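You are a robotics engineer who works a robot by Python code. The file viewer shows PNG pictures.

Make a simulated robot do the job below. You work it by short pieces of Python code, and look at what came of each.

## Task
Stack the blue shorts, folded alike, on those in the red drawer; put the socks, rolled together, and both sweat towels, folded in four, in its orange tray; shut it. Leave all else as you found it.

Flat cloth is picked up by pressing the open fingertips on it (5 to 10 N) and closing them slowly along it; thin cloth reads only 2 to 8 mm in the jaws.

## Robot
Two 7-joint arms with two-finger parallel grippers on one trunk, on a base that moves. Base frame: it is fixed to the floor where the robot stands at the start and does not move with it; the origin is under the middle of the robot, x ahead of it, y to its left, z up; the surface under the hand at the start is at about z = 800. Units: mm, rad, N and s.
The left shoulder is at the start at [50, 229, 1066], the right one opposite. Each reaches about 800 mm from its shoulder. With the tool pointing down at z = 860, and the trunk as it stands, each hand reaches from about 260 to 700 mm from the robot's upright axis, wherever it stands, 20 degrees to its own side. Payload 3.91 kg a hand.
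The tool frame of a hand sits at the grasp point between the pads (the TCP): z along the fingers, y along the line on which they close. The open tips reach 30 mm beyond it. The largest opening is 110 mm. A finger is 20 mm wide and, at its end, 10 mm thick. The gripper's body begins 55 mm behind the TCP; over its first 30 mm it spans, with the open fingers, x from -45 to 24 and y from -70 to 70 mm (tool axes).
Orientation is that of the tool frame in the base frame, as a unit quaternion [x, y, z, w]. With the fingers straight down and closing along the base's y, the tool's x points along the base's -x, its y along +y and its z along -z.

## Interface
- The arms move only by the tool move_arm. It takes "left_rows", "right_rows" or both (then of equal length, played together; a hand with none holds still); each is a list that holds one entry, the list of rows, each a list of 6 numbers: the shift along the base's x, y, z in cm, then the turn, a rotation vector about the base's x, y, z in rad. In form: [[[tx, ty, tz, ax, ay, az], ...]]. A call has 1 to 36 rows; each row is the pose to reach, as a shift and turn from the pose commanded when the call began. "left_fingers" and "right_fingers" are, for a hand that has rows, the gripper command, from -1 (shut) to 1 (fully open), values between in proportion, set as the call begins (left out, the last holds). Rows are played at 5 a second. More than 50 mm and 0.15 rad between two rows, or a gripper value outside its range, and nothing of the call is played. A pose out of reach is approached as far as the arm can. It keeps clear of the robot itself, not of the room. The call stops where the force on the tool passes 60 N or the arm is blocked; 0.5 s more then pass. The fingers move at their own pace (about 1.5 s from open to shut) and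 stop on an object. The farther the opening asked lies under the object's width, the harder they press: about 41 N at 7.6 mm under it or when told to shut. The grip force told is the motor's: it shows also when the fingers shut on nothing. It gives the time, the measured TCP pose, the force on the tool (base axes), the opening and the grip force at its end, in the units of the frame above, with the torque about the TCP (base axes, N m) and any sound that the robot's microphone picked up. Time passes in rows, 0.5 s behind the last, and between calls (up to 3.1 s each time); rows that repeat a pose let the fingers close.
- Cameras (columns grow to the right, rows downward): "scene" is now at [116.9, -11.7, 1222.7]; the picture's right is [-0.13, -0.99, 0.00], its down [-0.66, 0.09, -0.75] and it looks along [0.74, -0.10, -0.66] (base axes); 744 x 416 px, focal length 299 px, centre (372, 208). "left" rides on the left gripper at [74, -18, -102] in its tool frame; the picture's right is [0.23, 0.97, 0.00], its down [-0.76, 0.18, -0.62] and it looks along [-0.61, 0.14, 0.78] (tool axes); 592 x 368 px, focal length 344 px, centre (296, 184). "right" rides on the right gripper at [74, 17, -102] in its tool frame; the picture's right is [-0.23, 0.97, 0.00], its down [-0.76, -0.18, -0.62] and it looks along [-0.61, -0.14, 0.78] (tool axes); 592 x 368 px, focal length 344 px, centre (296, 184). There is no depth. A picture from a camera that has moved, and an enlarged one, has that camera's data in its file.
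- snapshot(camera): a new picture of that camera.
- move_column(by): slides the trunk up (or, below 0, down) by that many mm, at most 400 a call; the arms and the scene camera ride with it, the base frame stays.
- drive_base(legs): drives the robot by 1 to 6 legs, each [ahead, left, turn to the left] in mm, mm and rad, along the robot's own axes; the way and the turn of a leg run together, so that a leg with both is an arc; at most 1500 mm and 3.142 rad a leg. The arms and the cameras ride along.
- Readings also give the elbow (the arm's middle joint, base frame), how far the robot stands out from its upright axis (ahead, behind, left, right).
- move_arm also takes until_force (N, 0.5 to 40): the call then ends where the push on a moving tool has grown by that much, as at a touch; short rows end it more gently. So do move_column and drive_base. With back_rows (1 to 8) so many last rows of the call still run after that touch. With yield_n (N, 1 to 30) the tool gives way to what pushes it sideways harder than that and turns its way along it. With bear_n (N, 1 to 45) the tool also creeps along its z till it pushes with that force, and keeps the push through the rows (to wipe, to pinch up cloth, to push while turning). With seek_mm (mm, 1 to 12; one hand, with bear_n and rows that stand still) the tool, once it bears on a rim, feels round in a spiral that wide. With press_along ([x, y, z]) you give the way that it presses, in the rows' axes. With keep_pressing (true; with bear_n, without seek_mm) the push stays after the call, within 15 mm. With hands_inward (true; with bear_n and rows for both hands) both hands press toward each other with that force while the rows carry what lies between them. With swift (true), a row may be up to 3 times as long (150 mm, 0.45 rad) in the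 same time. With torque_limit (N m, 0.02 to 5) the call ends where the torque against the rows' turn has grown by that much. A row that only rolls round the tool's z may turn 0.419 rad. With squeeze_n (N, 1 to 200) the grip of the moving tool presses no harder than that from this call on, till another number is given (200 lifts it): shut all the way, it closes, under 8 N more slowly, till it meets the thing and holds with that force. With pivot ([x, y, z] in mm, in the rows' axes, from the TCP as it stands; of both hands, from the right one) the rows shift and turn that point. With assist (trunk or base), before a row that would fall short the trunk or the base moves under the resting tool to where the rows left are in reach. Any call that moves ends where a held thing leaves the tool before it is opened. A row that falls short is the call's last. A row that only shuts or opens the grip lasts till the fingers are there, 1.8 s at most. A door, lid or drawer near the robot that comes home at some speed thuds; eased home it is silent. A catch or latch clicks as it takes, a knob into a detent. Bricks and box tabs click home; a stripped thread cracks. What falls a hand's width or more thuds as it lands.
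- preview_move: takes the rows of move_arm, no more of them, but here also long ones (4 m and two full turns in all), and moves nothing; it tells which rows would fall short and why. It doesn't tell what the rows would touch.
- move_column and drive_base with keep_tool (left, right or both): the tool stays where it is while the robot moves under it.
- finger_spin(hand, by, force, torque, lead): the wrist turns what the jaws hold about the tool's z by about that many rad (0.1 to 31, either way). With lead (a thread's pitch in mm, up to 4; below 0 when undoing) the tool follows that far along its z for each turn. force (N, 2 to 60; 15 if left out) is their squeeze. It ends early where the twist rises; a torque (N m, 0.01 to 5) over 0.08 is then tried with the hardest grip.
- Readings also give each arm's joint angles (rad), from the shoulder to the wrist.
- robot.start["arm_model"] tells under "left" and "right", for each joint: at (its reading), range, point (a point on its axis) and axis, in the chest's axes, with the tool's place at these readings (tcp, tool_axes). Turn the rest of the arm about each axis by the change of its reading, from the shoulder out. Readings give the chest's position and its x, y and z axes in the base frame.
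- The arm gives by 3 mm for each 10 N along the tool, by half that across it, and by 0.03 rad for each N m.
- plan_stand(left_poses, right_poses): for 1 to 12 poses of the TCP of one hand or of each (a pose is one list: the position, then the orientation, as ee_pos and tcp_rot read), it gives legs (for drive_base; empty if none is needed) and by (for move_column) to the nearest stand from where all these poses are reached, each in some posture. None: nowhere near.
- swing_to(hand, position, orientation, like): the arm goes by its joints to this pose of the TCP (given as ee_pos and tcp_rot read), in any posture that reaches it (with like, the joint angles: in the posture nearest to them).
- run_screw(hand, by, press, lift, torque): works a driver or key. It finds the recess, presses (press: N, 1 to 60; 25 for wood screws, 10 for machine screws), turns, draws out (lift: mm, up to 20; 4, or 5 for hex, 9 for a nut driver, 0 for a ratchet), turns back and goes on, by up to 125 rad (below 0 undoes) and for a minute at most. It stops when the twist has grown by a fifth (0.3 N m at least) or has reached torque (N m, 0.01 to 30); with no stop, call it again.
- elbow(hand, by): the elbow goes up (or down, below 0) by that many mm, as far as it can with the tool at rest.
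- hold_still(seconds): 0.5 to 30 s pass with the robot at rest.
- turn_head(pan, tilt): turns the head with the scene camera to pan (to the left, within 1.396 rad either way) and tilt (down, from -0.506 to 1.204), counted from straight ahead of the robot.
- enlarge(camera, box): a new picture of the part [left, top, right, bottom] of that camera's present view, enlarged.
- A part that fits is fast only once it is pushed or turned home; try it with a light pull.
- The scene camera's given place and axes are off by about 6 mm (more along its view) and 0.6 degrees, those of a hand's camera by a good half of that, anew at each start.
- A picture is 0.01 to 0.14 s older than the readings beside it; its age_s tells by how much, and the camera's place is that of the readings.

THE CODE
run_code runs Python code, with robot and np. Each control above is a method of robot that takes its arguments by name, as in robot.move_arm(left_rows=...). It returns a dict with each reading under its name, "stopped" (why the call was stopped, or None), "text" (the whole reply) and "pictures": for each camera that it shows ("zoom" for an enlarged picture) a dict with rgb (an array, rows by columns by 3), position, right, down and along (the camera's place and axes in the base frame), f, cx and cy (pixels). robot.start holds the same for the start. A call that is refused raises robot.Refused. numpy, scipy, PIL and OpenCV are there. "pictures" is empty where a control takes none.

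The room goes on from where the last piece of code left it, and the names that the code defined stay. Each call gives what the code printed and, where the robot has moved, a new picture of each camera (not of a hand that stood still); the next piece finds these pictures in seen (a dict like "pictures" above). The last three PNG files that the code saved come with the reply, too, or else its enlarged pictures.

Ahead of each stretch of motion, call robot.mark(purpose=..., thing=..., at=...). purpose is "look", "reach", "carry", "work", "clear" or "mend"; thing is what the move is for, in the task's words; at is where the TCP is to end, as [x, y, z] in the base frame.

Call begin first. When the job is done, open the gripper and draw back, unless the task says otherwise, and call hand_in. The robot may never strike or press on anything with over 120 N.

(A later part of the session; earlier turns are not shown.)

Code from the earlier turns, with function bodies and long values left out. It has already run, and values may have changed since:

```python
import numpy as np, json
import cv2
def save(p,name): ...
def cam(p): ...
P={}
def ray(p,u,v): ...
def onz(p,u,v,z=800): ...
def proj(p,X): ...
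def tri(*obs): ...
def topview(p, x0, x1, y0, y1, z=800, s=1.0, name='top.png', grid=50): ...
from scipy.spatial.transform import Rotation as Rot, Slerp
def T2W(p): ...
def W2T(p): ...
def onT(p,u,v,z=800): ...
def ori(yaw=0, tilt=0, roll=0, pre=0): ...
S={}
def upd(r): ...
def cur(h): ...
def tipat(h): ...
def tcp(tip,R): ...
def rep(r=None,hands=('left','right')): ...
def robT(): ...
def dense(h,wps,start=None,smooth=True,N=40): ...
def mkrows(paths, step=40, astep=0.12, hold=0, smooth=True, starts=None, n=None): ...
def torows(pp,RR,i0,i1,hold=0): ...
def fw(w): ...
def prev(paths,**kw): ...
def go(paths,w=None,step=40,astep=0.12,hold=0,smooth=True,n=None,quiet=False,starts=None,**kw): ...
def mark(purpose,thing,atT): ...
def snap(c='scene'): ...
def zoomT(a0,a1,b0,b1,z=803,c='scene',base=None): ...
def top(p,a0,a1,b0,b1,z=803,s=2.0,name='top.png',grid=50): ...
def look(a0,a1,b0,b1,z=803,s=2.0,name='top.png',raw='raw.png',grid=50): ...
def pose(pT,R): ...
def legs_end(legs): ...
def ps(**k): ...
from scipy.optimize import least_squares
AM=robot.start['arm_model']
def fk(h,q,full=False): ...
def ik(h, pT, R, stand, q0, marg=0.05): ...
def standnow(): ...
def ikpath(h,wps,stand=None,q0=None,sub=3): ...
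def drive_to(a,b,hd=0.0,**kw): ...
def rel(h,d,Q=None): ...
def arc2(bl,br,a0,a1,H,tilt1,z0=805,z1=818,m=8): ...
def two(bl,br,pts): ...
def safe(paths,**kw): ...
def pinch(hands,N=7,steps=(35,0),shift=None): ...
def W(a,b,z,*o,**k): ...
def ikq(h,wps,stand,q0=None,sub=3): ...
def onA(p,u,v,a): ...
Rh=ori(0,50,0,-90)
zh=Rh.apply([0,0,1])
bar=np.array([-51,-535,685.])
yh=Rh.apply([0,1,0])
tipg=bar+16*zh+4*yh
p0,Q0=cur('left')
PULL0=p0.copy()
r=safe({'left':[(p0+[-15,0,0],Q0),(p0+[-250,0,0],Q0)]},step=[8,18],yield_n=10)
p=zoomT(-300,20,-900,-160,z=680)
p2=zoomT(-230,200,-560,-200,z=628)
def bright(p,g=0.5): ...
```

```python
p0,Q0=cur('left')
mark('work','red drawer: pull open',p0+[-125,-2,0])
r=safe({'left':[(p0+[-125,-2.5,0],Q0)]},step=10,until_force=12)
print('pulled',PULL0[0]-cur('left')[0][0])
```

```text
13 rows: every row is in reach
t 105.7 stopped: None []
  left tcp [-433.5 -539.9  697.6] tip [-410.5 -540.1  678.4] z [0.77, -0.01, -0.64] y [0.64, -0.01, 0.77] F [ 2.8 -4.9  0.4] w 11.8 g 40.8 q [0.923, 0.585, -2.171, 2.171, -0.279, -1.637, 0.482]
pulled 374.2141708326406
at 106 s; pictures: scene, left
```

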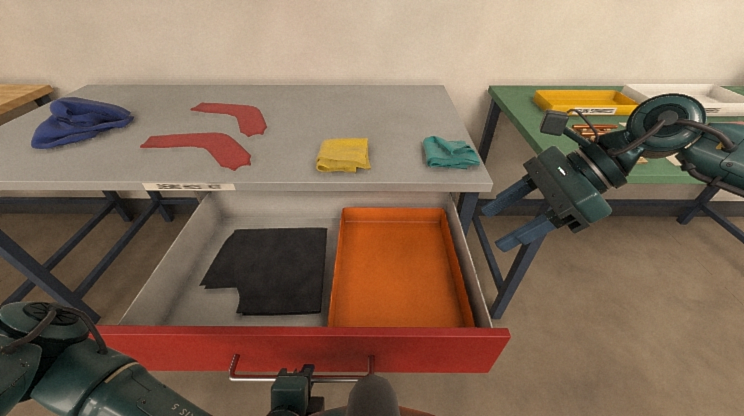

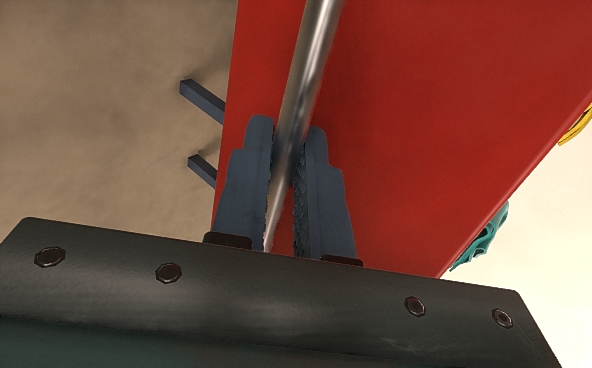

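```python
P['s10']=seen['scene']
def enh(p,lo=None,hi=None,blur=1.2):
    g=cv2.GaussianBlur(p['rgb'].astype('f4'),(0,0),blur)
    q=dict(p); q['rgb']=np.clip((g-lo)/(hi-lo)*255,0,255).astype('u1'); return q
p=zoomT(-300,30,-560,-220,z=628); P['z10']=p
print(np.percentile(p['rgb'][150:300,300:500],[2,50,98]))
save(enh(p,12,65),'raw.png')
top(enh(p,12,65),-320,60,-580,-200,z=632,s=2.2,grid=50)
p2=robot.enlarge(camera='scene',box=[195,255,275,320])['pictures']['zoom']
save(enh(p2,10,75),'raw2.png')
```

```text
[30. 42. 55.]
at 106 s; pictures: raw.png, top.png, raw2.png
```

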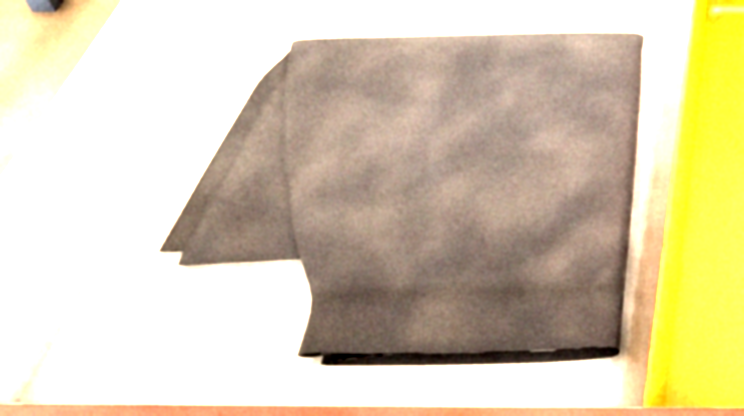

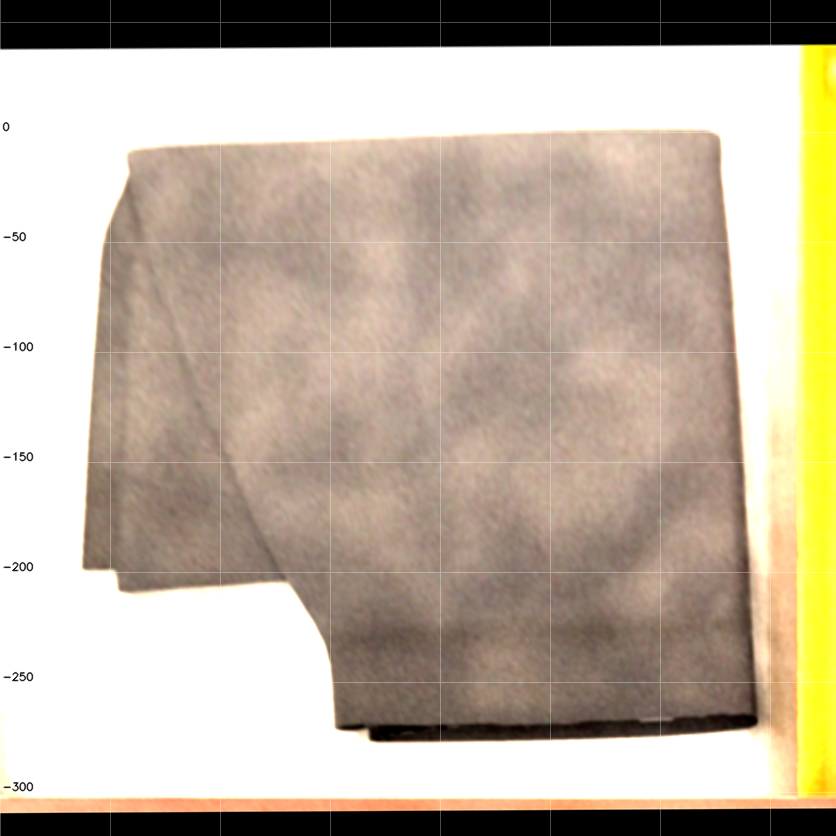

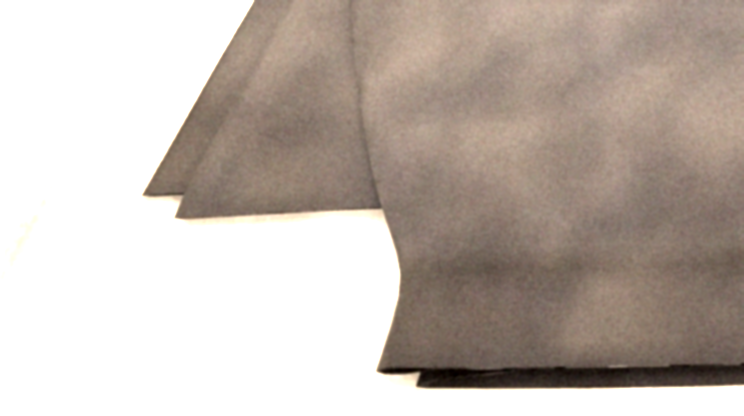

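```python
np.set_printoptions(precision=2,suppress=True)
# J6 value at which joints 5 and 7 are in line
def axes(h,q):
    m=AM[h]; Rr=np.eye(3); out=[]
    for i in range(7):
        ax=np.array(m['axis'][i]); ax=ax/np.linalg.norm(ax); out.append(Rr@ax)
        Rr=Rr@Rot.from_rotvec(ax*(q[i]-m['at'][i])).as_matrix()
    return np.array(out)
for q6 in(-0.02,0,0.02):
    A=axes('left',[1.3,.5,-1.5,1.7,0,q6,0]); print(q6,np.degrees(np.arccos(abs(A[4]@A[6]))))
def windq(tipc,slope=0,q0=(1.3,.5,-1.5,1.9)):
    def f(x):
        p,Q=fk('left',np.r_[x,0,0,0]); t=p+30*Q[:,2]
        return np.r_[(t-tipc)/100,(Q[2,2]-np.sin(np.radians(slope)))*3]
    s=least_squares(f,q0); return s.x,s.cost
for tipc in([430,-90,-90],[430,-150,-90],[470,-120,-90],[400,-150,-90]):
    x,c=windq(np.array(tipc,float))
    p,Q,pts=fk('left',np.r_[x,2.7,0,2.9],True); print(tipc,x,round(c,5),'z',Q[:,2],'x',Q[:,0],'elbow',pts[3])
```

```text
-0.02 1.1387054420715772
0 0.007210147917394722
0.02 1.153125736760677
[430, -90, -90] [ 1.22  0.69 -1.48  2.03] 0.0 z [ 0.24 -0.97 -0.  ] x [0.9  0.22 0.38] elbow [287.6  410.57 -84.07]
[430, -150, -90] [ 1.26  0.49 -1.51  1.9 ] 0.0 z [ 0.18 -0.98 -0.  ] x [0.91 0.16 0.39] elbow [319.44 358.55 -84.32]
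[470, -120, -90] [ 1.25  0.55 -1.48  1.86] 0.0 z [ 0.27 -0.96 -0.  ] x [0.89 0.25 0.39] elbow [310.64 375.43 -84.37]
[400, -150, -90] [ 1.26  0.51 -1.53  1.97] 0.0 z [ 0.12 -0.99 -0.  ] x [0.92 0.11 0.38] elbow [316.91 363.76 -84.21]
at 106 s; pictures: none, as the robot has not moved
```

```python
st=(-260,120,0,1200)
q=ikpath('right',[(np.array([170,-77,1067.]),ori(-90,-42)),W(280,-268,860,-63),W(280,-268,805,-63),W(190,-270,930,-52),W(105,-268,810,-44),W(150,-200,1050,-60),W(155,-90,1125,-80),W(166,-12,1125,-80),W(166,-12,1200,-80),W(175,-45,1085,-80),W(120,-380,850,-170,0),W(120,-380,830,-170,0,35)],st)
x,c=windq(np.array([430,-150,-90.]))
for s5,s7 in[(2.0,2.41),(1.7,2.7),(2.7,1.71)]:
    p,Q=fk('left',np.r_[x,s5,0,s7]); print(p,Q[:,0])
ikpath('left',[cur('left'),(cur('left')[0]-45*zh,Rh),W(-440,-470,790,0,35,0,-70),W(-400,-400,900,0,30,0,-40)])
```

```text
right [ 170.  -77. 1067.] err 0.0 0.000 [1.4, 1.16, -1.33, 1.88, -1.04, 1.2, -0.94] elbow [ -69. -385. 1180.]
right [ 280. -268.  890.] err 0.0 0.000 [1.36, 0.89, -1.61, 1.18, -1.62, 1.32, -1.74] elbow [  -3. -336. 1154.]
right [ 280. -268.  835.] err 0.0 0.000 [1.26, 0.83, -1.63, 1.08, -1.62, 1.22, -1.77] elbow [   4. -323. 1130.]
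right [ 190. -270.  960.] err 0.0 0.000 [1.45, 1.21, -1.58, 1.69, -1.63, 1.46, -1.75] elbow [ -83. -392. 1185.]
right [ 105. -268.  840.] err 0.0 0.000 [1.22, 1.34, -1.73, 1.88, -1.82, 1.12, -1.76] elbow [-125. -406. 1165.]
right [ 150. -200. 1080.] err 0.0 0.000 [1.67, 1.19, -1.45, 1.94, -1.46, 1.75, -1.33] elbow [ -77. -389. 1215.]
right [ 155.  -90. 1155.] err 0.0 0.000 [1.82, 0.86, -1.41, 1.88, -1.3, 1.85, -0.68] elbow [  -1. -332. 1257.]
right [ 166.  -12. 1155.] err 0.0 0.000 [1.83, 0.63, -1.43, 1.78, -1.3, 1.81, -0.55] elbow [  43. -276. 1269.]
right [ 166.  -12. 1230.] err 0.0 0.000 [1.95, 0.57, -1.37, 1.64, -1.2, 1.94, -0.58] elbow [  41. -260. 1305.]
right [ 175.  -45. 1115.] err 0.0 0.000 [1.76, 0.73, -1.47, 1.83, -1.38, 1.75, -0.62] elbow [  29. -301. 1247.]
right [ 120. -380.  880.] err 0.0 0.000 [1.36, 1.45, -1.75, 1.64, -1.62, 1.18, 0.02] elbow [-156. -415. 1185.]
right [ 117. -363.  855.] err 0.0 0.000 [1.27, 1.3, -1.86, 1.89, -2.39, 1.4, 0.69] elbow [-114. -402. 1164.]
[ 424.67 -120.48  -90.06] [-0.02 -0.    1.  ]
[ 424.67 -120.48  -90.07] [-0.03 -0.    1.  ]
[ 424.67 -120.48  -90.02] [-0.02 -0.    1.  ]
left [-433. -540.  698.] err 0.0 0.000 [0.93, 0.59, -2.17, 2.17, -0.28, -1.63, 0.48] elbow [-487. -276.  932.]
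left [-468. -540.  727.] err 0.0 0.000 [0.9, 0.59, -2.19, 2.31, -0.31, -1.78, 0.46] elbow [-492. -276.  926.]
left [-457. -470.  815.] err 49.9 0.101 [0.83, 0.93, -1.57, 2.46, 0.29, -1.61, 0.33] elbow [-545. -198.  965.]
left [-415. -400.  926.] err 31.2 0.138 [1.18, 1.37, -1.15, 2.46, 1.23, -1.44, 0.37] elbow [-618. -135. 1077.]
at 106 s; pictures: none, as the robot has not moved
```

```python
p0,Q0=cur('left'); HANDLE_OPEN=(p0.copy(),Q0)
mark('clear','red drawer handle',p0-38*zh)
r=safe({'left':[(p0-2*zh,Q0),(p0-38*zh,Q0)]},w={'left':50},step=[1.2,18])
mark('reach','socks',[-310,-78,1067])
r=upd(robot.move_column(by=100))
r=drive_to(-742,120,0); rep(r)
```

```text
4 rows: left hand would fall short: row 4 (row 4: the arm would meet the robot's body; short by 14.0 mm and 0.0 rad; no clear posture reaches the last pose from here; it does with the base -71.0 mm ahead and 71.0 to the left; it does with the tool turned by [0.052, 0.262, 0.0] rad about the base axes; with assist the robot looks for a place from which the rows are in reach)
Traceback (most recent call last):
  File "code51", line 3, in <module>
    r=safe({'left':[(p0-2*zh,Q0),(p0-38*zh,Q0)]},w={'left':50},step=[1.2,18])
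  File "code20", line 4, in safe
    if 'every row is in reach' not in r['text']: raise RuntimeError('not in reach')
                                                 ^^^^^^^^^^^^^^^^^^^^^^^^^^^^^^^^^^
RuntimeError: not in reach
at 106 s; pictures: scene
```

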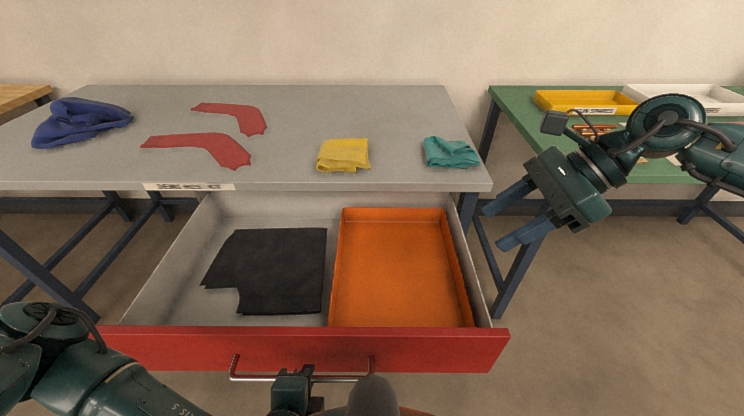

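```python
Q1=ori(0,42,0,-90)
pa={'left':[(p0-2*zh,Q0),(p0-38*zh+[2,55,8],Q1)]}
mark('clear','red drawer handle',pa['left'][-1][0])
r=safe(pa,w={'left':50},step=[1.2,25])
mark('reach','socks',[-310,-78,1067])
r=upd(robot.move_column(by=100))
r=drive_to(-742,120,0); rep(r)
```

```text
5 rows: every row is in reach
t 108.7 stopped: None []
  left tcp [-461.32 -482.68  729.4 ] tip [-441.28 -482.43  707.07] z [0.67, 0.01, -0.74] y [0.74, 0.01, 0.67] F [-0.12 -0.43  0.2 ] w 49.8 g 0.0 q [0.963, 0.866, -2.157, 2.405, -0.218, -1.543, 0.389]
leg [  1.72 785.57  -0.01] -> (array([-737.5 ,  125.83]), np.float64(-0.007637449574250582)) None [480.0, 300.0, 520.0, 570.0]
t 117.5 stopped: None []
  left tcp [-457.62  300.42  829.9 ] tip [-437.56  300.43  807.59] z [0.67, 0.0, -0.74] y [0.74, 0.0, 0.67] F [-0.02 -0.41  0.3 ] w 49.8 g 0.0 q [0.965, 0.867, -2.157, 2.41, -0.216, -1.545, 0.387]
  right tcp [-309.13  -78.56 1067.4 ] tip [-308.91  -58.48 1045.1 ] z [0.01, 0.67, -0.74] y [1.0, -0.01, -0.0] F [-0.37  0.34 -0.4 ] w 60.5 g 0.0 q [1.395, 1.164, -1.33, 1.885, -1.038, 1.196, -0.939]
at 118 s; pictures: scene, right, left
```

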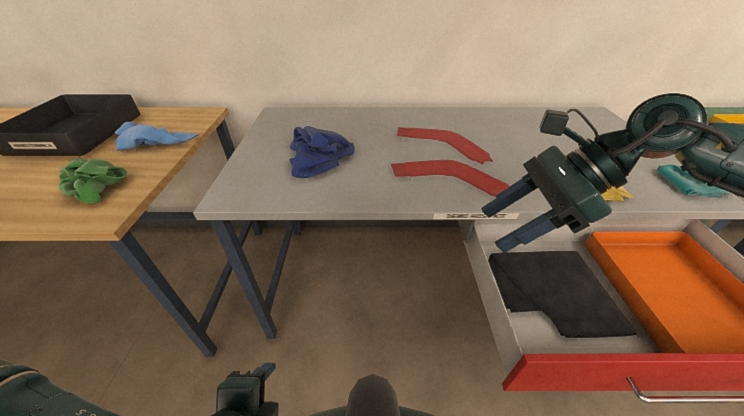

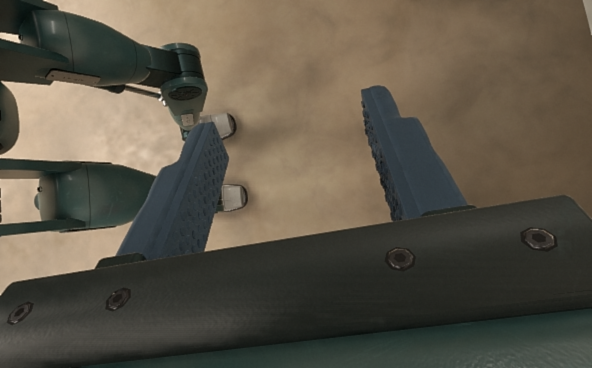

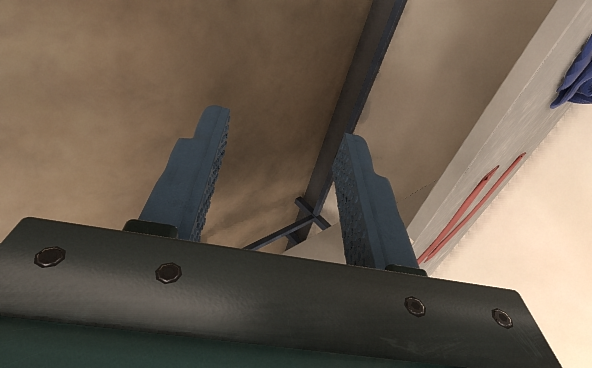

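```python
P['s11']=seen['scene']
z=robot.enlarge(camera='scene',box=[90,105,214,175])
P['zh1']=robot.enlarge(camera='scene',box=[260,118,384,187])['pictures']['zoom']
P['zs1']=robot.enlarge(camera='scene',box=[480,235,660,345])['pictures']['zoom']
mark('reach','socks',[-270,-265,990])
r=safe({'right':[W(-270,-262,960,-63,0)]},w={'right':55},step=42,astep=0.14)
def chestpose(h,q):
    p,Q=fk(h,q); A=np.array(S['chest axes']).T
    Rw=Rot.from_matrix(A@Q); return [float(v) for v in np.array(S['chest position'])+A@p],[float(v) for v in Rw.as_quat()]
XW,_=windq(np.array([430,-150,-90.]))
qs=np.r_[XW,2.0,0.0,2.41]
pos,qu=chestpose('left',qs); print(W2T(pos))
mark('reach','socks: bring the winding fingers',W2T(pos))
try:
    r=upd(robot.swing_to(hand='left',position=pos,orientation=qu,like=[float(v) for v in qs])); rep(r); print(qs)
except robot.Refused as e: print('refused',e)
```

```text
7 rows: every row is in reach
t 119.9 stopped: None []
  right tcp [-269.78 -261.43  990.1 ] tip [-269.78 -261.43  960.1 ] z [0.0, 0.0, -1.0] y [0.89, 0.45, 0.0] F [0.04 0.31 0.  ] w 55.5 g 0.0 q [1.473, 1.147, -1.503, 1.632, -1.611, 1.553, -1.564]
[-313.41   -0.42 1109.54]
t 123.4 stopped: None []
  left tcp [-313.07   -0.32 1109.2 ] tip [-307.9   -29.87 1109.2 ] z [0.17, -0.99, -0.0] y [-0.98, -0.17, -0.02] F [-0.74 -0.95  1.8 ] w 49.8 g 0.1 q [1.25, 0.492, -1.501, 1.894, 1.667, -0.01, 2.733]
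  right tcp [-269.8  -261.33  990.1 ] tip [-269.85 -261.3   960.1 ] z [-0.0, 0.0, -1.0] y [0.89, 0.45, -0.0] F [ 0.04  0.31 -0.1 ] w 55.5 g 0.1 q [1.471, 1.147, -1.503, 1.632, -1.613, 1.55, -1.564]
[ 1.26  0.49 -1.51  1.9   2.    0.    2.41]
at 123 s; pictures: scene, right, left, 210_zoom.png, 211_zoom.png, 212_zoom.png
```

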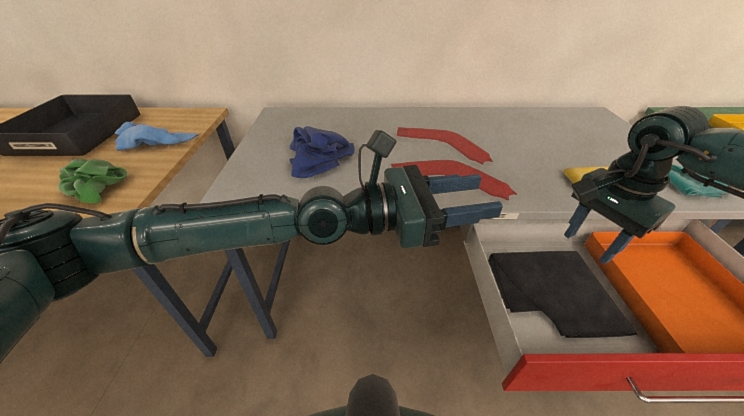

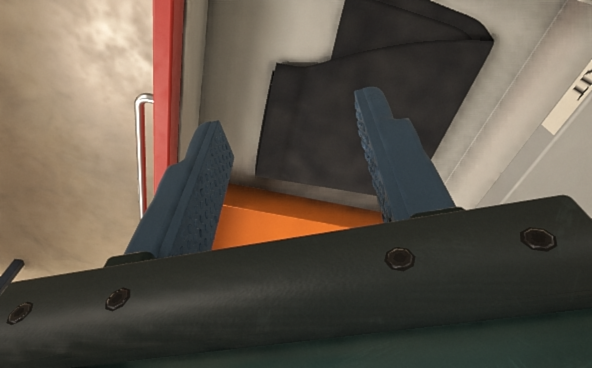

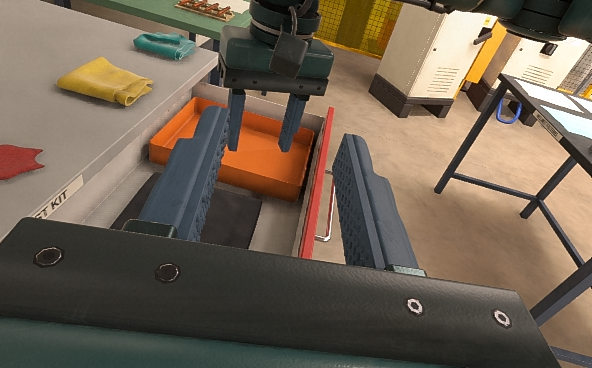

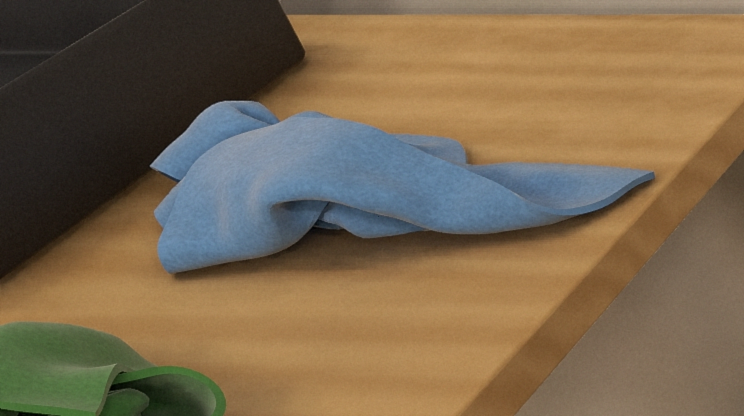

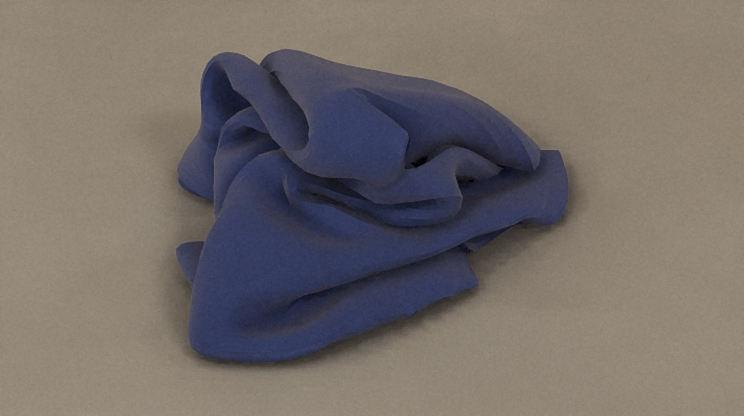

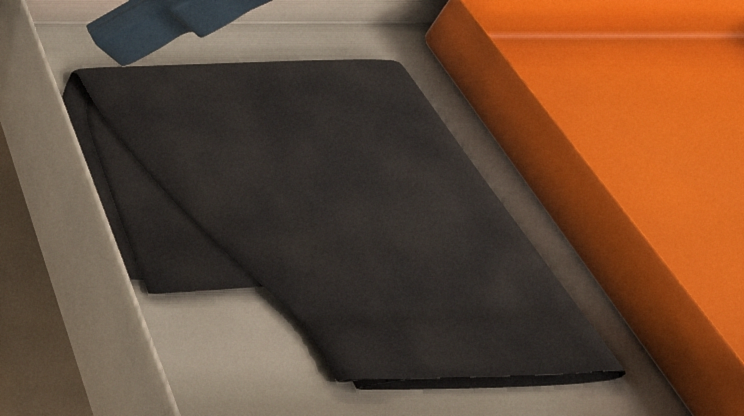

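```python
P['r11']=seen['right']; P['l11']=seen['left']
mark('reach','socks',[208,-265,990])
r=drive_to(-260,120,0); rep(r)
p=look(20,540,-360,80,s=1.8)
```

```text
leg [477.48  -3.81   0.01] -> (array([-263.72,  119.47]), np.float64(0.012362550425749436)) None [530.0, 300.0, 410.0, 560.0]
t 126.5 stopped: None []
  left tcp [ 163.82    2.15 1109.1 ] tip [ 169.34  -27.33 1109.04] z [0.18, -0.98, -0.0] y [-0.98, -0.18, -0.02] F [-0.19 -1.16  2.2 ] w 49.8 g 0.0 q [1.237, 0.49, -1.489, 1.892, 1.667, -0.023, 2.726]
  right tcp [ 210.18 -257.46  989.4 ] tip [ 210.13 -257.43  959.4 ] z [-0.0, 0.0, -1.0] y [0.89, 0.47, -0.0] F [ 0.08  0.12 -0.1 ] w 55.5 g 0.1 q [1.47, 1.145, -1.503, 1.63, -1.613, 1.55, -1.564]
at 127 s; pictures: scene, right, left, raw.png, top.png
```

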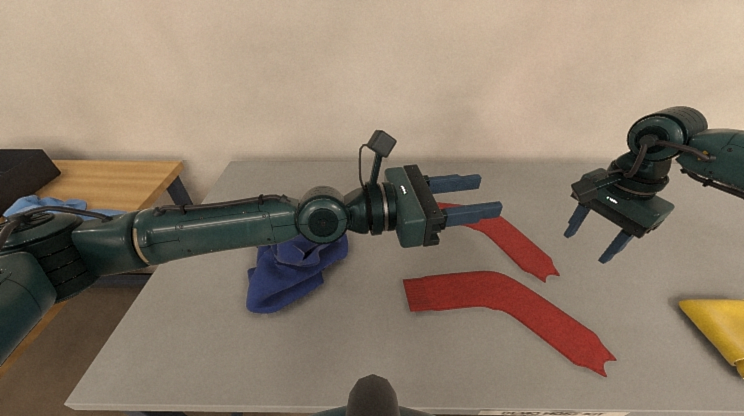

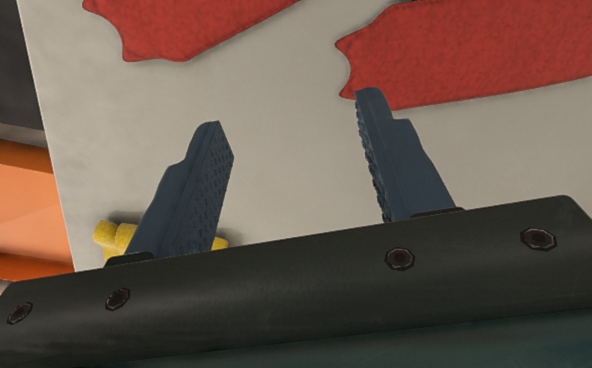

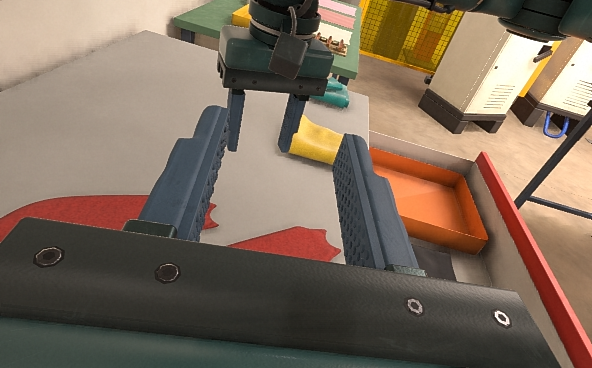

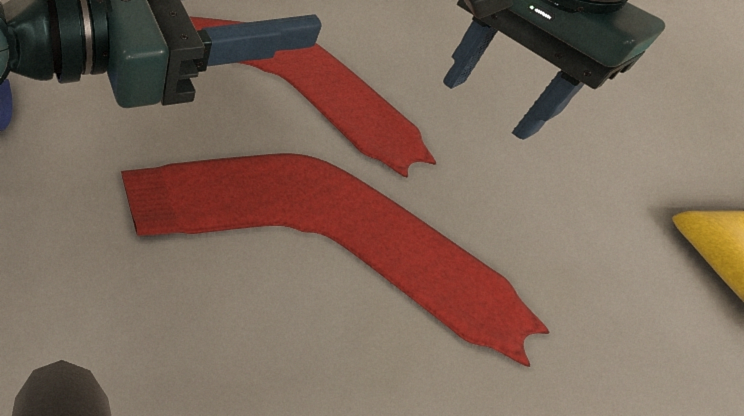

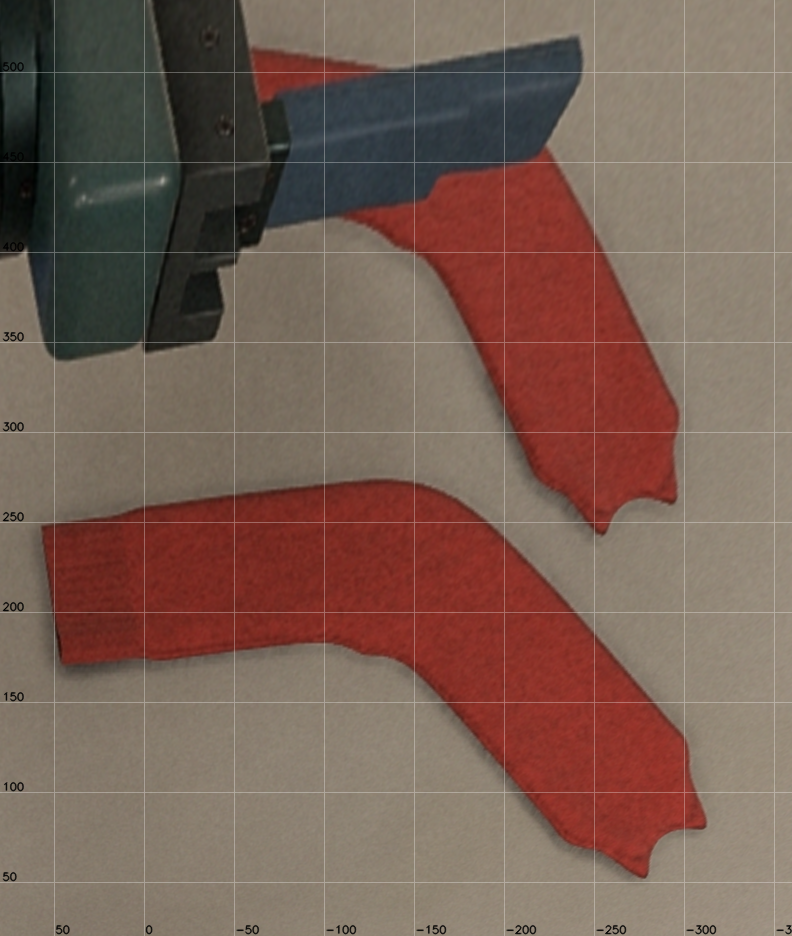

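```python
pr=seen['right']
print([onT(pr,*uv,804)[:2] for uv in[(336,44),(340,96),(84,6),(124,60)]])
mark('reach','far sock, toe',[308,-249,836])
r=safe({'right':[W(300,-250,850,-64.5),W(308,-249,815,-64.5)]},step=[40,20])
r=go({'right':[W(308,-249,809,-64.5)]},step=6,hold=5,bear_n=7)
mark('work','far sock: pinch the toe',[308,-249,836])
r=pinch(['right'],7,(28,0))
z=robot.enlarge(camera='right',box=[140,20,460,220])
```

```text
[array([ 243.41, -258.71]), array([ 261.15, -300.14]), array([  49.92, -280.28]), array([  77.19, -315.14])]
6 rows: every row is in reach
t 128.9 stopped: None []
  right tcp [ 308.25 -249.65  844.9 ] tip [ 308.22 -249.71  814.9 ] z [-0.0, -0.0, -1.0] y [0.9, 0.43, -0.0] F [0.02 0.41 0.2 ] w 55.5 g 0.0 q [1.246, 0.719, -1.539, 0.934, -1.662, 1.281, -1.784]
t 130.2 stopped: None []
  right tcp [ 308.37 -248.71  832.9 ] tip [ 308.4  -248.79  802.9 ] z [0.0, -0.0, -1.0] y [0.9, 0.43, -0.0] F [-0.06 -0.22  7.5 ] w 55.5 g 0.0 q [1.225, 0.698, -1.539, 0.899, -1.662, 1.258, -1.798]
t 133.7 stopped: None []
  right tcp [ 309.02 -248.9   833.2 ] tip [ 309.07 -248.92  803.2 ] z [0.0, -0.0, -1.0] y [0.9, 0.43, 0.0] F [ 0.02 -0.1   7.1 ] w 4.0 g 41.1 q [1.225, 0.696, -1.538, 0.897, -1.662, 1.257, -1.794]
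at 134 s; pictures: scene, right, 226_zoom.png
```

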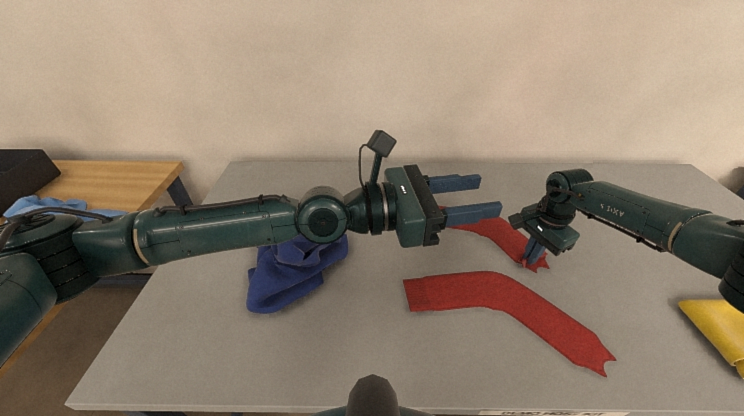

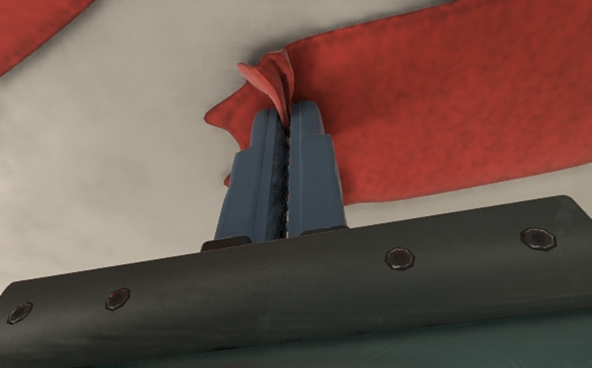

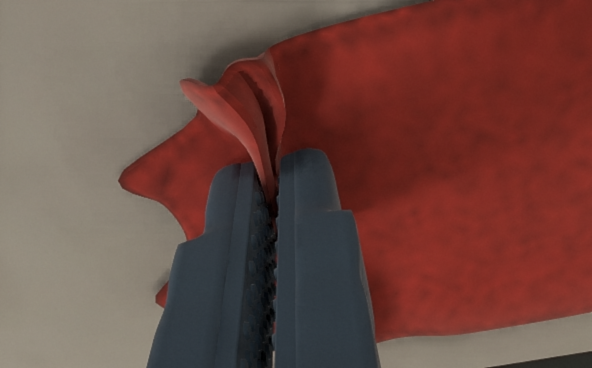

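```python
pa={'right':[W(295,-243,870,-62),W(240,-212,945,-55),W(170,-212,905,-50),W(135,-237,850,-49),W(124,-245,814,-49)]}
mark('carry','far sock onto the near sock',pa['right'][-1][0])
r=safe(pa,step=30)
r=go({'right':[W(120,-248,816,-49)]},w={'right':62},n=1,hold=3)
p=look(20,440,-360,80,s=1.8)
```

```text
12 rows: every row is in reach
t 136.6 stopped: None []
  right tcp [ 122.26 -245.73  840.5 ] tip [ 122.3 -245.8  810.5] z [0.0, -0.0, -1.0] y [0.75, 0.66, -0.0] F [0.24 0.35 0.3 ] w 4.0 g 41.3 q [1.126, 1.264, -1.604, 1.855, -1.845, 1.175, -1.635]
t 137.6 stopped: None []
  right tcp [ 120.04 -247.98  846.  ] tip [ 120.04 -247.79  816.  ] z [0.0, 0.01, -1.0] y [0.76, 0.65, 0.0] F [ 0.08  0.12 -0.2 ] w 62.0 g 0.1 q [1.129, 1.283, -1.597, 1.868, -1.831, 1.178, -1.641]
at 138 s; pictures: scene, right, raw.png, top.png
```

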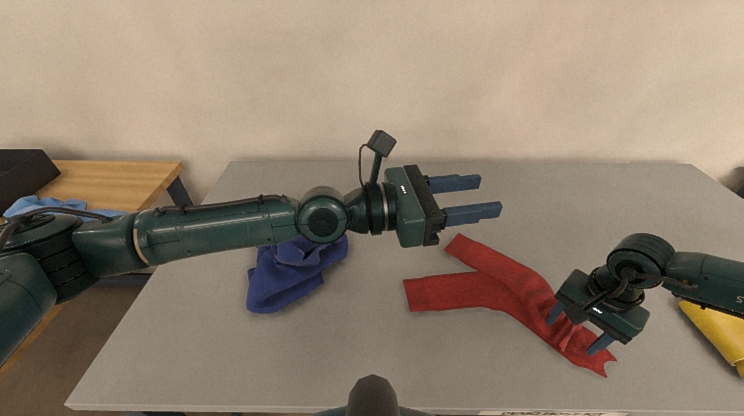

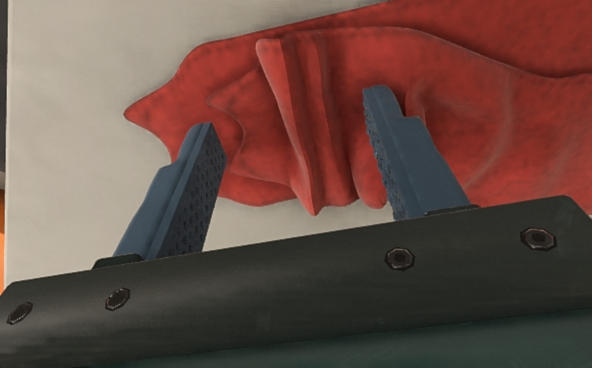

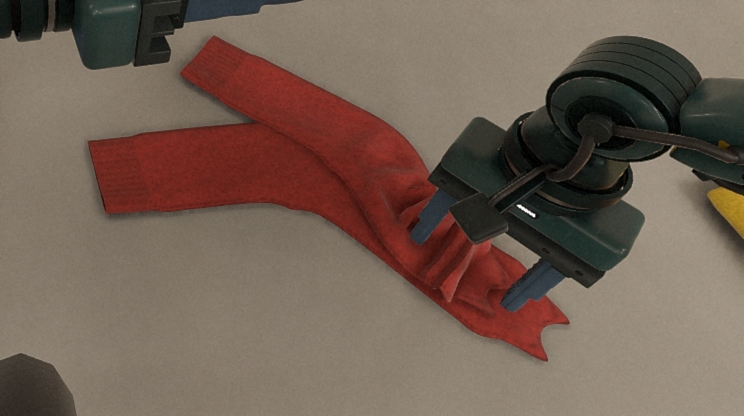

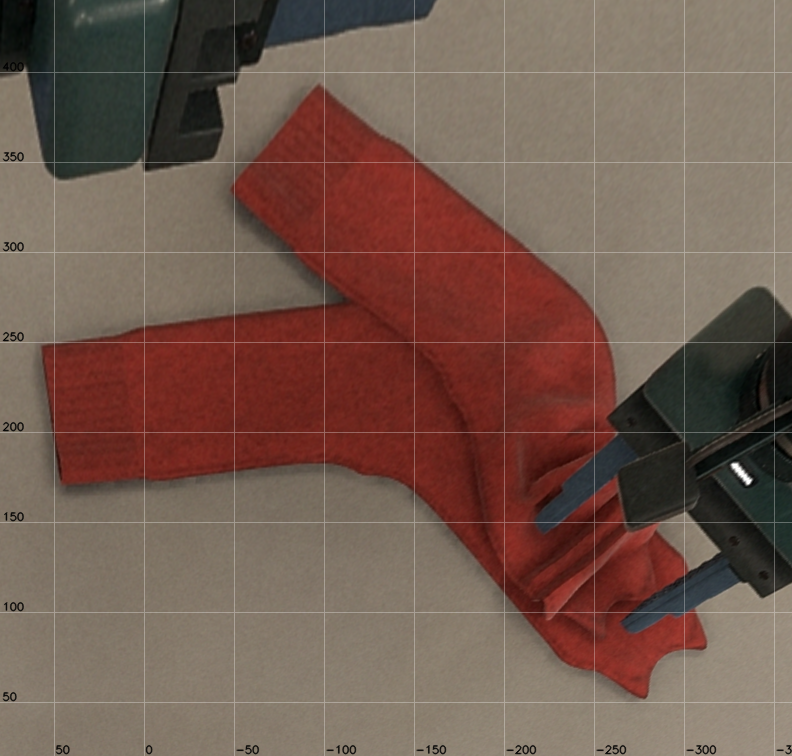

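```python
mark('reach','both socks, toes',[115,-252,835])
r=go({'right':[W(116,-251,816,-49),W(115,-252,810,-49)]},w={'right':48},step=4,hold=5,bear_n=8)
mark('work','both socks: pinch the toes',[115,-252,835])
r=pinch(['right'],8,(24,0))
z=robot.enlarge(camera='right',box=[140,20,460,220])
```

```text
t 139.6 stopped: None []
  right tcp [ 115.59 -251.37  834.2 ] tip [ 115.78 -251.37  804.2 ] z [0.01, -0.0, -1.0] y [0.76, 0.65, 0.0] F [-0.75 -0.35  7.8 ] w 48.0 g 0.0 q [1.103, 1.283, -1.607, 1.859, -1.857, 1.145, -1.637]
t 142.2 stopped: None []
  right tcp [ 116.86 -250.52  834.4 ] tip [ 117.07 -250.46  804.4 ] z [0.01, 0.0, -1.0] y [0.75, 0.66, 0.01] F [1.68 1.34 7.2 ] w 6.8 g 26.3 q [1.101, 1.281, -1.604, 1.855, -1.855, 1.145, -1.642]
at 142 s; pictures: scene, right, 237_zoom.png
```

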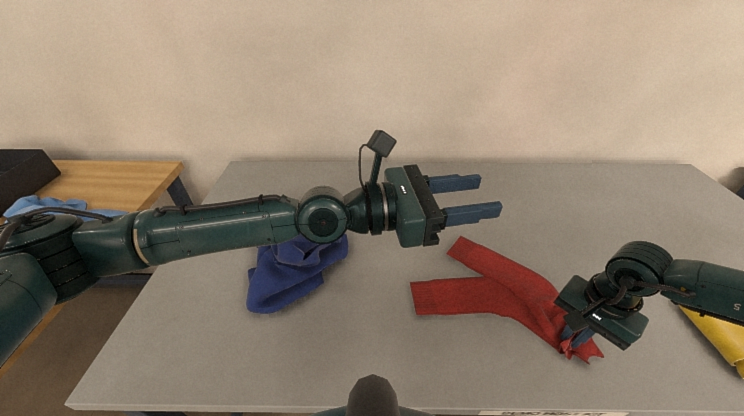

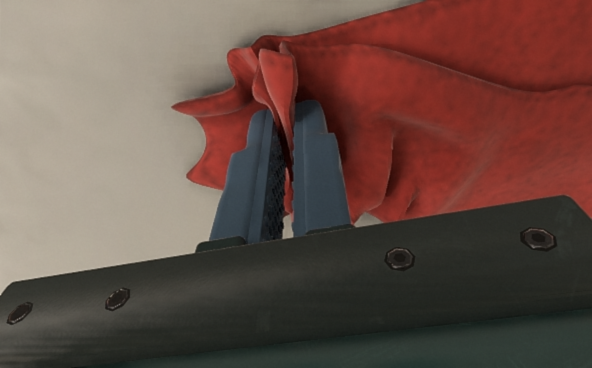

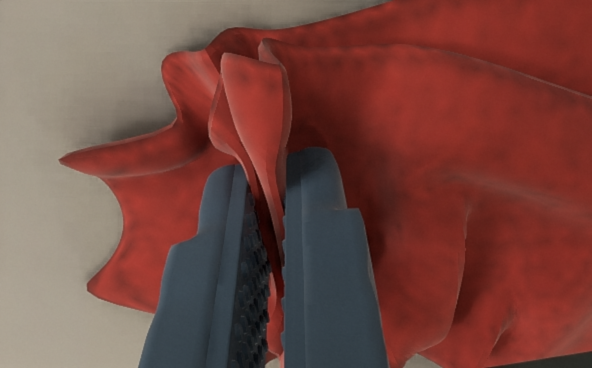

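```python
tl=tipat('left'); zl=cur('left')[1].apply([0,0,1]); yawH=np.degrees(np.arctan2(zl[1],zl[0])); print(tl,zl,yawH)
pre=tl+85*zl
pa={'right':[W(130,-238,880,-52),W(175,-185,1020,-66),W(pre[0],pre[1],tl[2]+15,yawH)]}
mark('carry','both socks to the left hand',pa['right'][-1][0])
r=safe(pa,step=30,hold=2)
z=robot.enlarge(camera='scene',box=[400,120,680,400])
```

```text
[ 169.22  -26.85 1109.47] [ 0.18 -0.98 -0.  ] -79.43638996127662
13 rows: every row is in reach
t 145.3 stopped: None []
  right tcp [ 183.17 -111.74 1151.  ] tip [ 182.87 -111.75 1121.  ] z [-0.01, -0.0, -1.0] y [0.98, 0.18, -0.01] F [ 0.28  0.15 -0.3 ] w 6.5 g 25.4 q [1.812, 0.869, -1.436, 1.759, -1.346, 1.857, -0.815]
at 145 s; pictures: scene, right, 241_zoom.png
```

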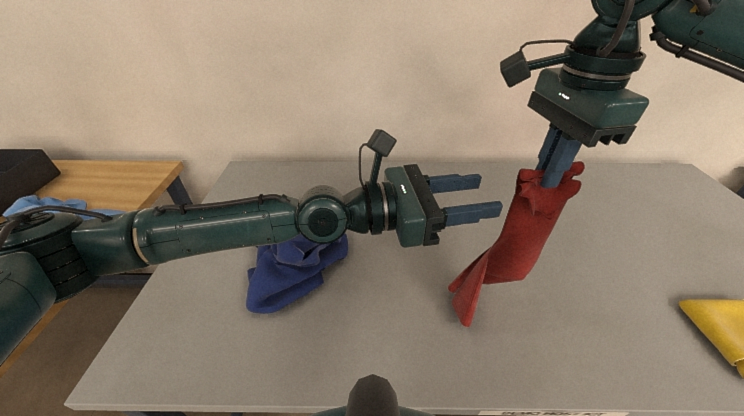

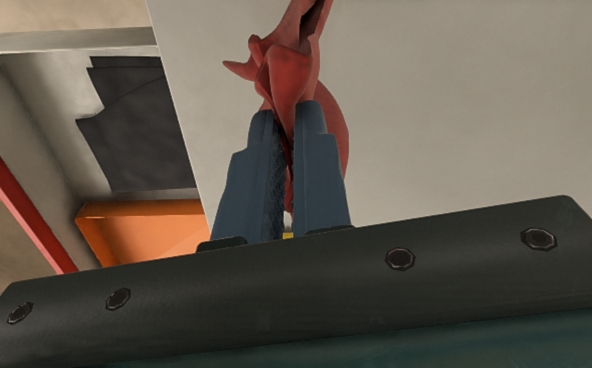

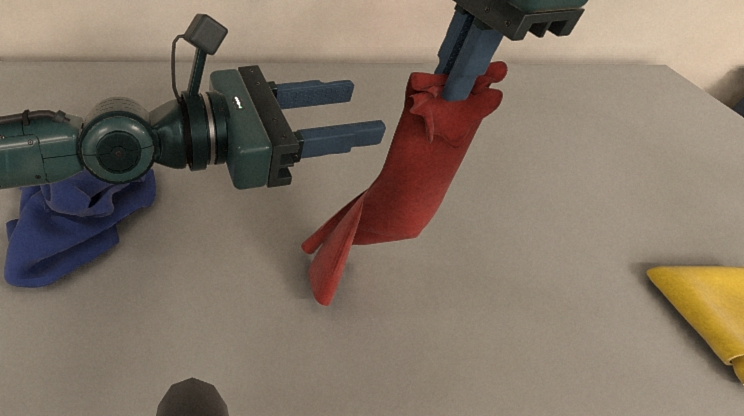

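```python
pl=snap('left'); save(pl,'raw.png')
z=robot.enlarge(camera='left',box=[170,20,420,200])
z=robot.enlarge(camera='scene',box=[490,140,614,230])
```

```text
at 147 s; pictures: raw.png
```

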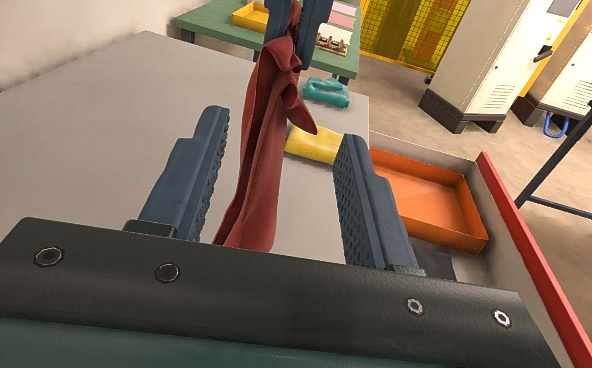

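```python
yl=cur('left')[1].apply([0,1,0])
fin=tl-17*zl+3*yl
pa={'right':[W(fin[0],fin[1],1126,yawH)],'left':[cur('left')]}
mark('carry','both socks into the left jaws',pa['right'][-1][0])
r=safe(pa,w={'left':64},step=20,hold=1)
z=robot.enlarge(camera='scene',box=[400,130,560,260])
```

```text
6 rows: every row is in reach
t 149.1 stopped: None []
  right tcp [ 163.28  -10.57 1155.7 ] tip [ 163.38  -10.42 1125.7 ] z [0.0, 0.0, -1.0] y [0.98, 0.18, 0.0] F [ 0.14  0.33 -0.3 ] w 6.5 g 26.2 q [1.871, 0.642, -1.482, 1.791, -1.272, 1.772, -0.555]
  left tcp [ 163.95    1.97 1109.3 ] tip [ 169.42  -27.52 1109.24] z [0.18, -0.98, -0.0] y [-0.98, -0.18, -0.02] F [-0.45 -1.41  2.  ] w 63.8 g 0.1 q [1.236, 0.49, -1.485, 1.892, 1.663, -0.026, 2.728]
at 149 s; pictures: scene, right, left, 248_zoom.png
```

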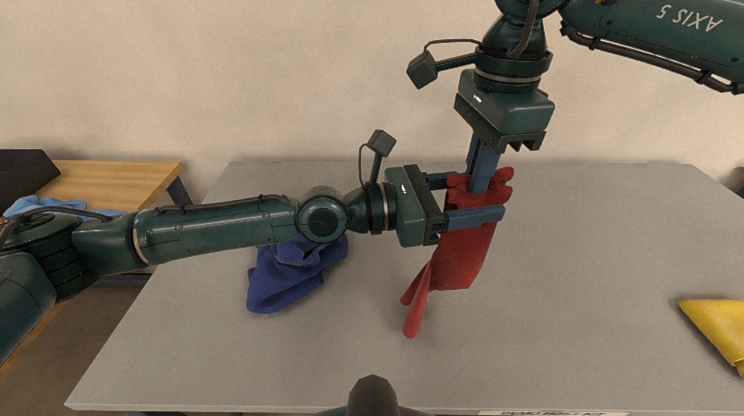

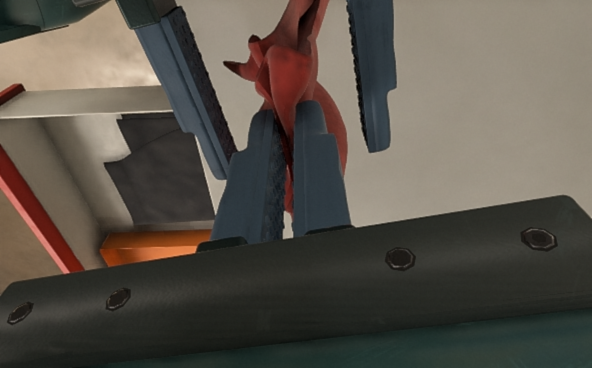

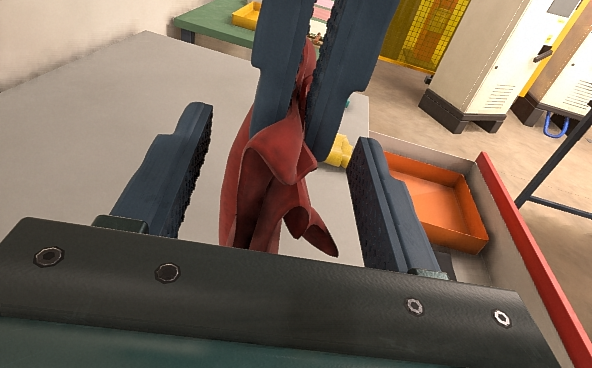

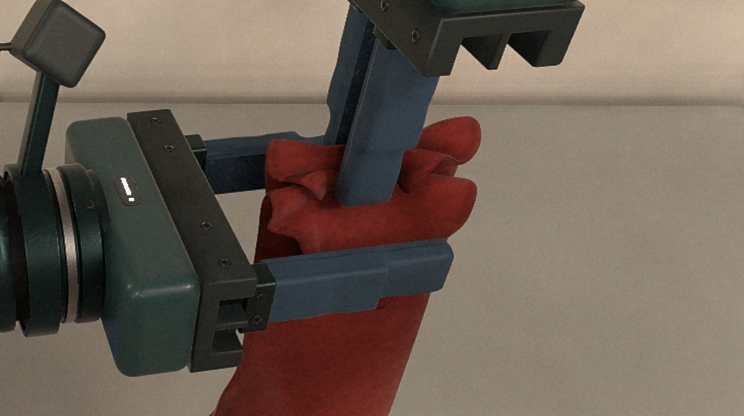

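```python
zs=z['pictures']['zoom']; pl=seen['left']; pr=seen['right']
X,e=tri((pl,326,159),(zs,340,204)); print('right tip corner',W2T(X),e)
X,e=tri((pl,373,139),(zs,447,241)); print('left tip top corner',W2T(X),e)
X,e=tri((pl,373,139),(pr,222,179)); print('left tip top corner (hand cams)',W2T(X),e)
X,e=tri((pl,326,159),(pr,258,112)); print('right tip corner (hand cams)',W2T(X),e)
```

```text
right tip corner [ 155.3    -1.01 1117.21] [array([-0.6, -4.8]), array([-2.5,  3.7])]
left tip top corner [ 136.14  -37.97 1112.78] [array([-0.8, -7.1]), array([-4.7,  7.1])]
left tip top corner (hand cams) [ 126.41  -49.95 1104.81] [array([12.6,  0.7]), array([11.1, -1.8])]
right tip corner (hand cams) [ 150.18   -6.71 1112.47] [array([10.6,  1.2]), array([ 8.8, -1.4])]
at 149 s; pictures: none, as the robot has not moved
```

```python
mark('work','both socks: left jaws take the toes',cur('left')[0])
r=go({'left':[cur('left')]},w={'left':0},n=1,hold=2)
assert 3<S['left_gripper_width']<18
t0=tipat('right')
out=tl+110*zl
pa={'right':[W(t0[0],t0[1],t0[2]+3,yawH),W(t0[0]+2,t0[1]-10,t0[2]+50,yawH),W(out[0],out[1],1180,yawH)]}
mark('clear','both socks',pa['right'][-1][0])
r=safe(pa,w={'right':40},step=[2,25,35])
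z=robot.enlarge(camera='scene',box=[380,130,600,350])
```

```text
t 152.0 stopped: None []
  left tcp [ 163.7     2.23 1109.2 ] tip [ 169.29  -27.24 1109.2 ] z [0.19, -0.98, 0.0] y [-0.98, -0.19, -0.02] F [3.12 0.18 1.8 ] w 6.2 g 40.8 q [1.269, 0.494, -1.527, 1.894, 1.733, 0.01, 2.679]
7 rows: every row is in reach
t 154.0 stopped: None []
  right tcp [ 189.78 -134.81 1209.6 ] tip [ 189.95 -134.78 1179.6 ] z [0.01, 0.0, -1.0] y [0.98, 0.18, 0.01] F [-0.07  0.39 -0.1 ] w 40.5 g 0.1 q [2.089, 0.864, -1.648, 1.632, -1.211, 1.859, -0.941]
at 154 s; pictures: scene, right, left, 253_zoom.png
```

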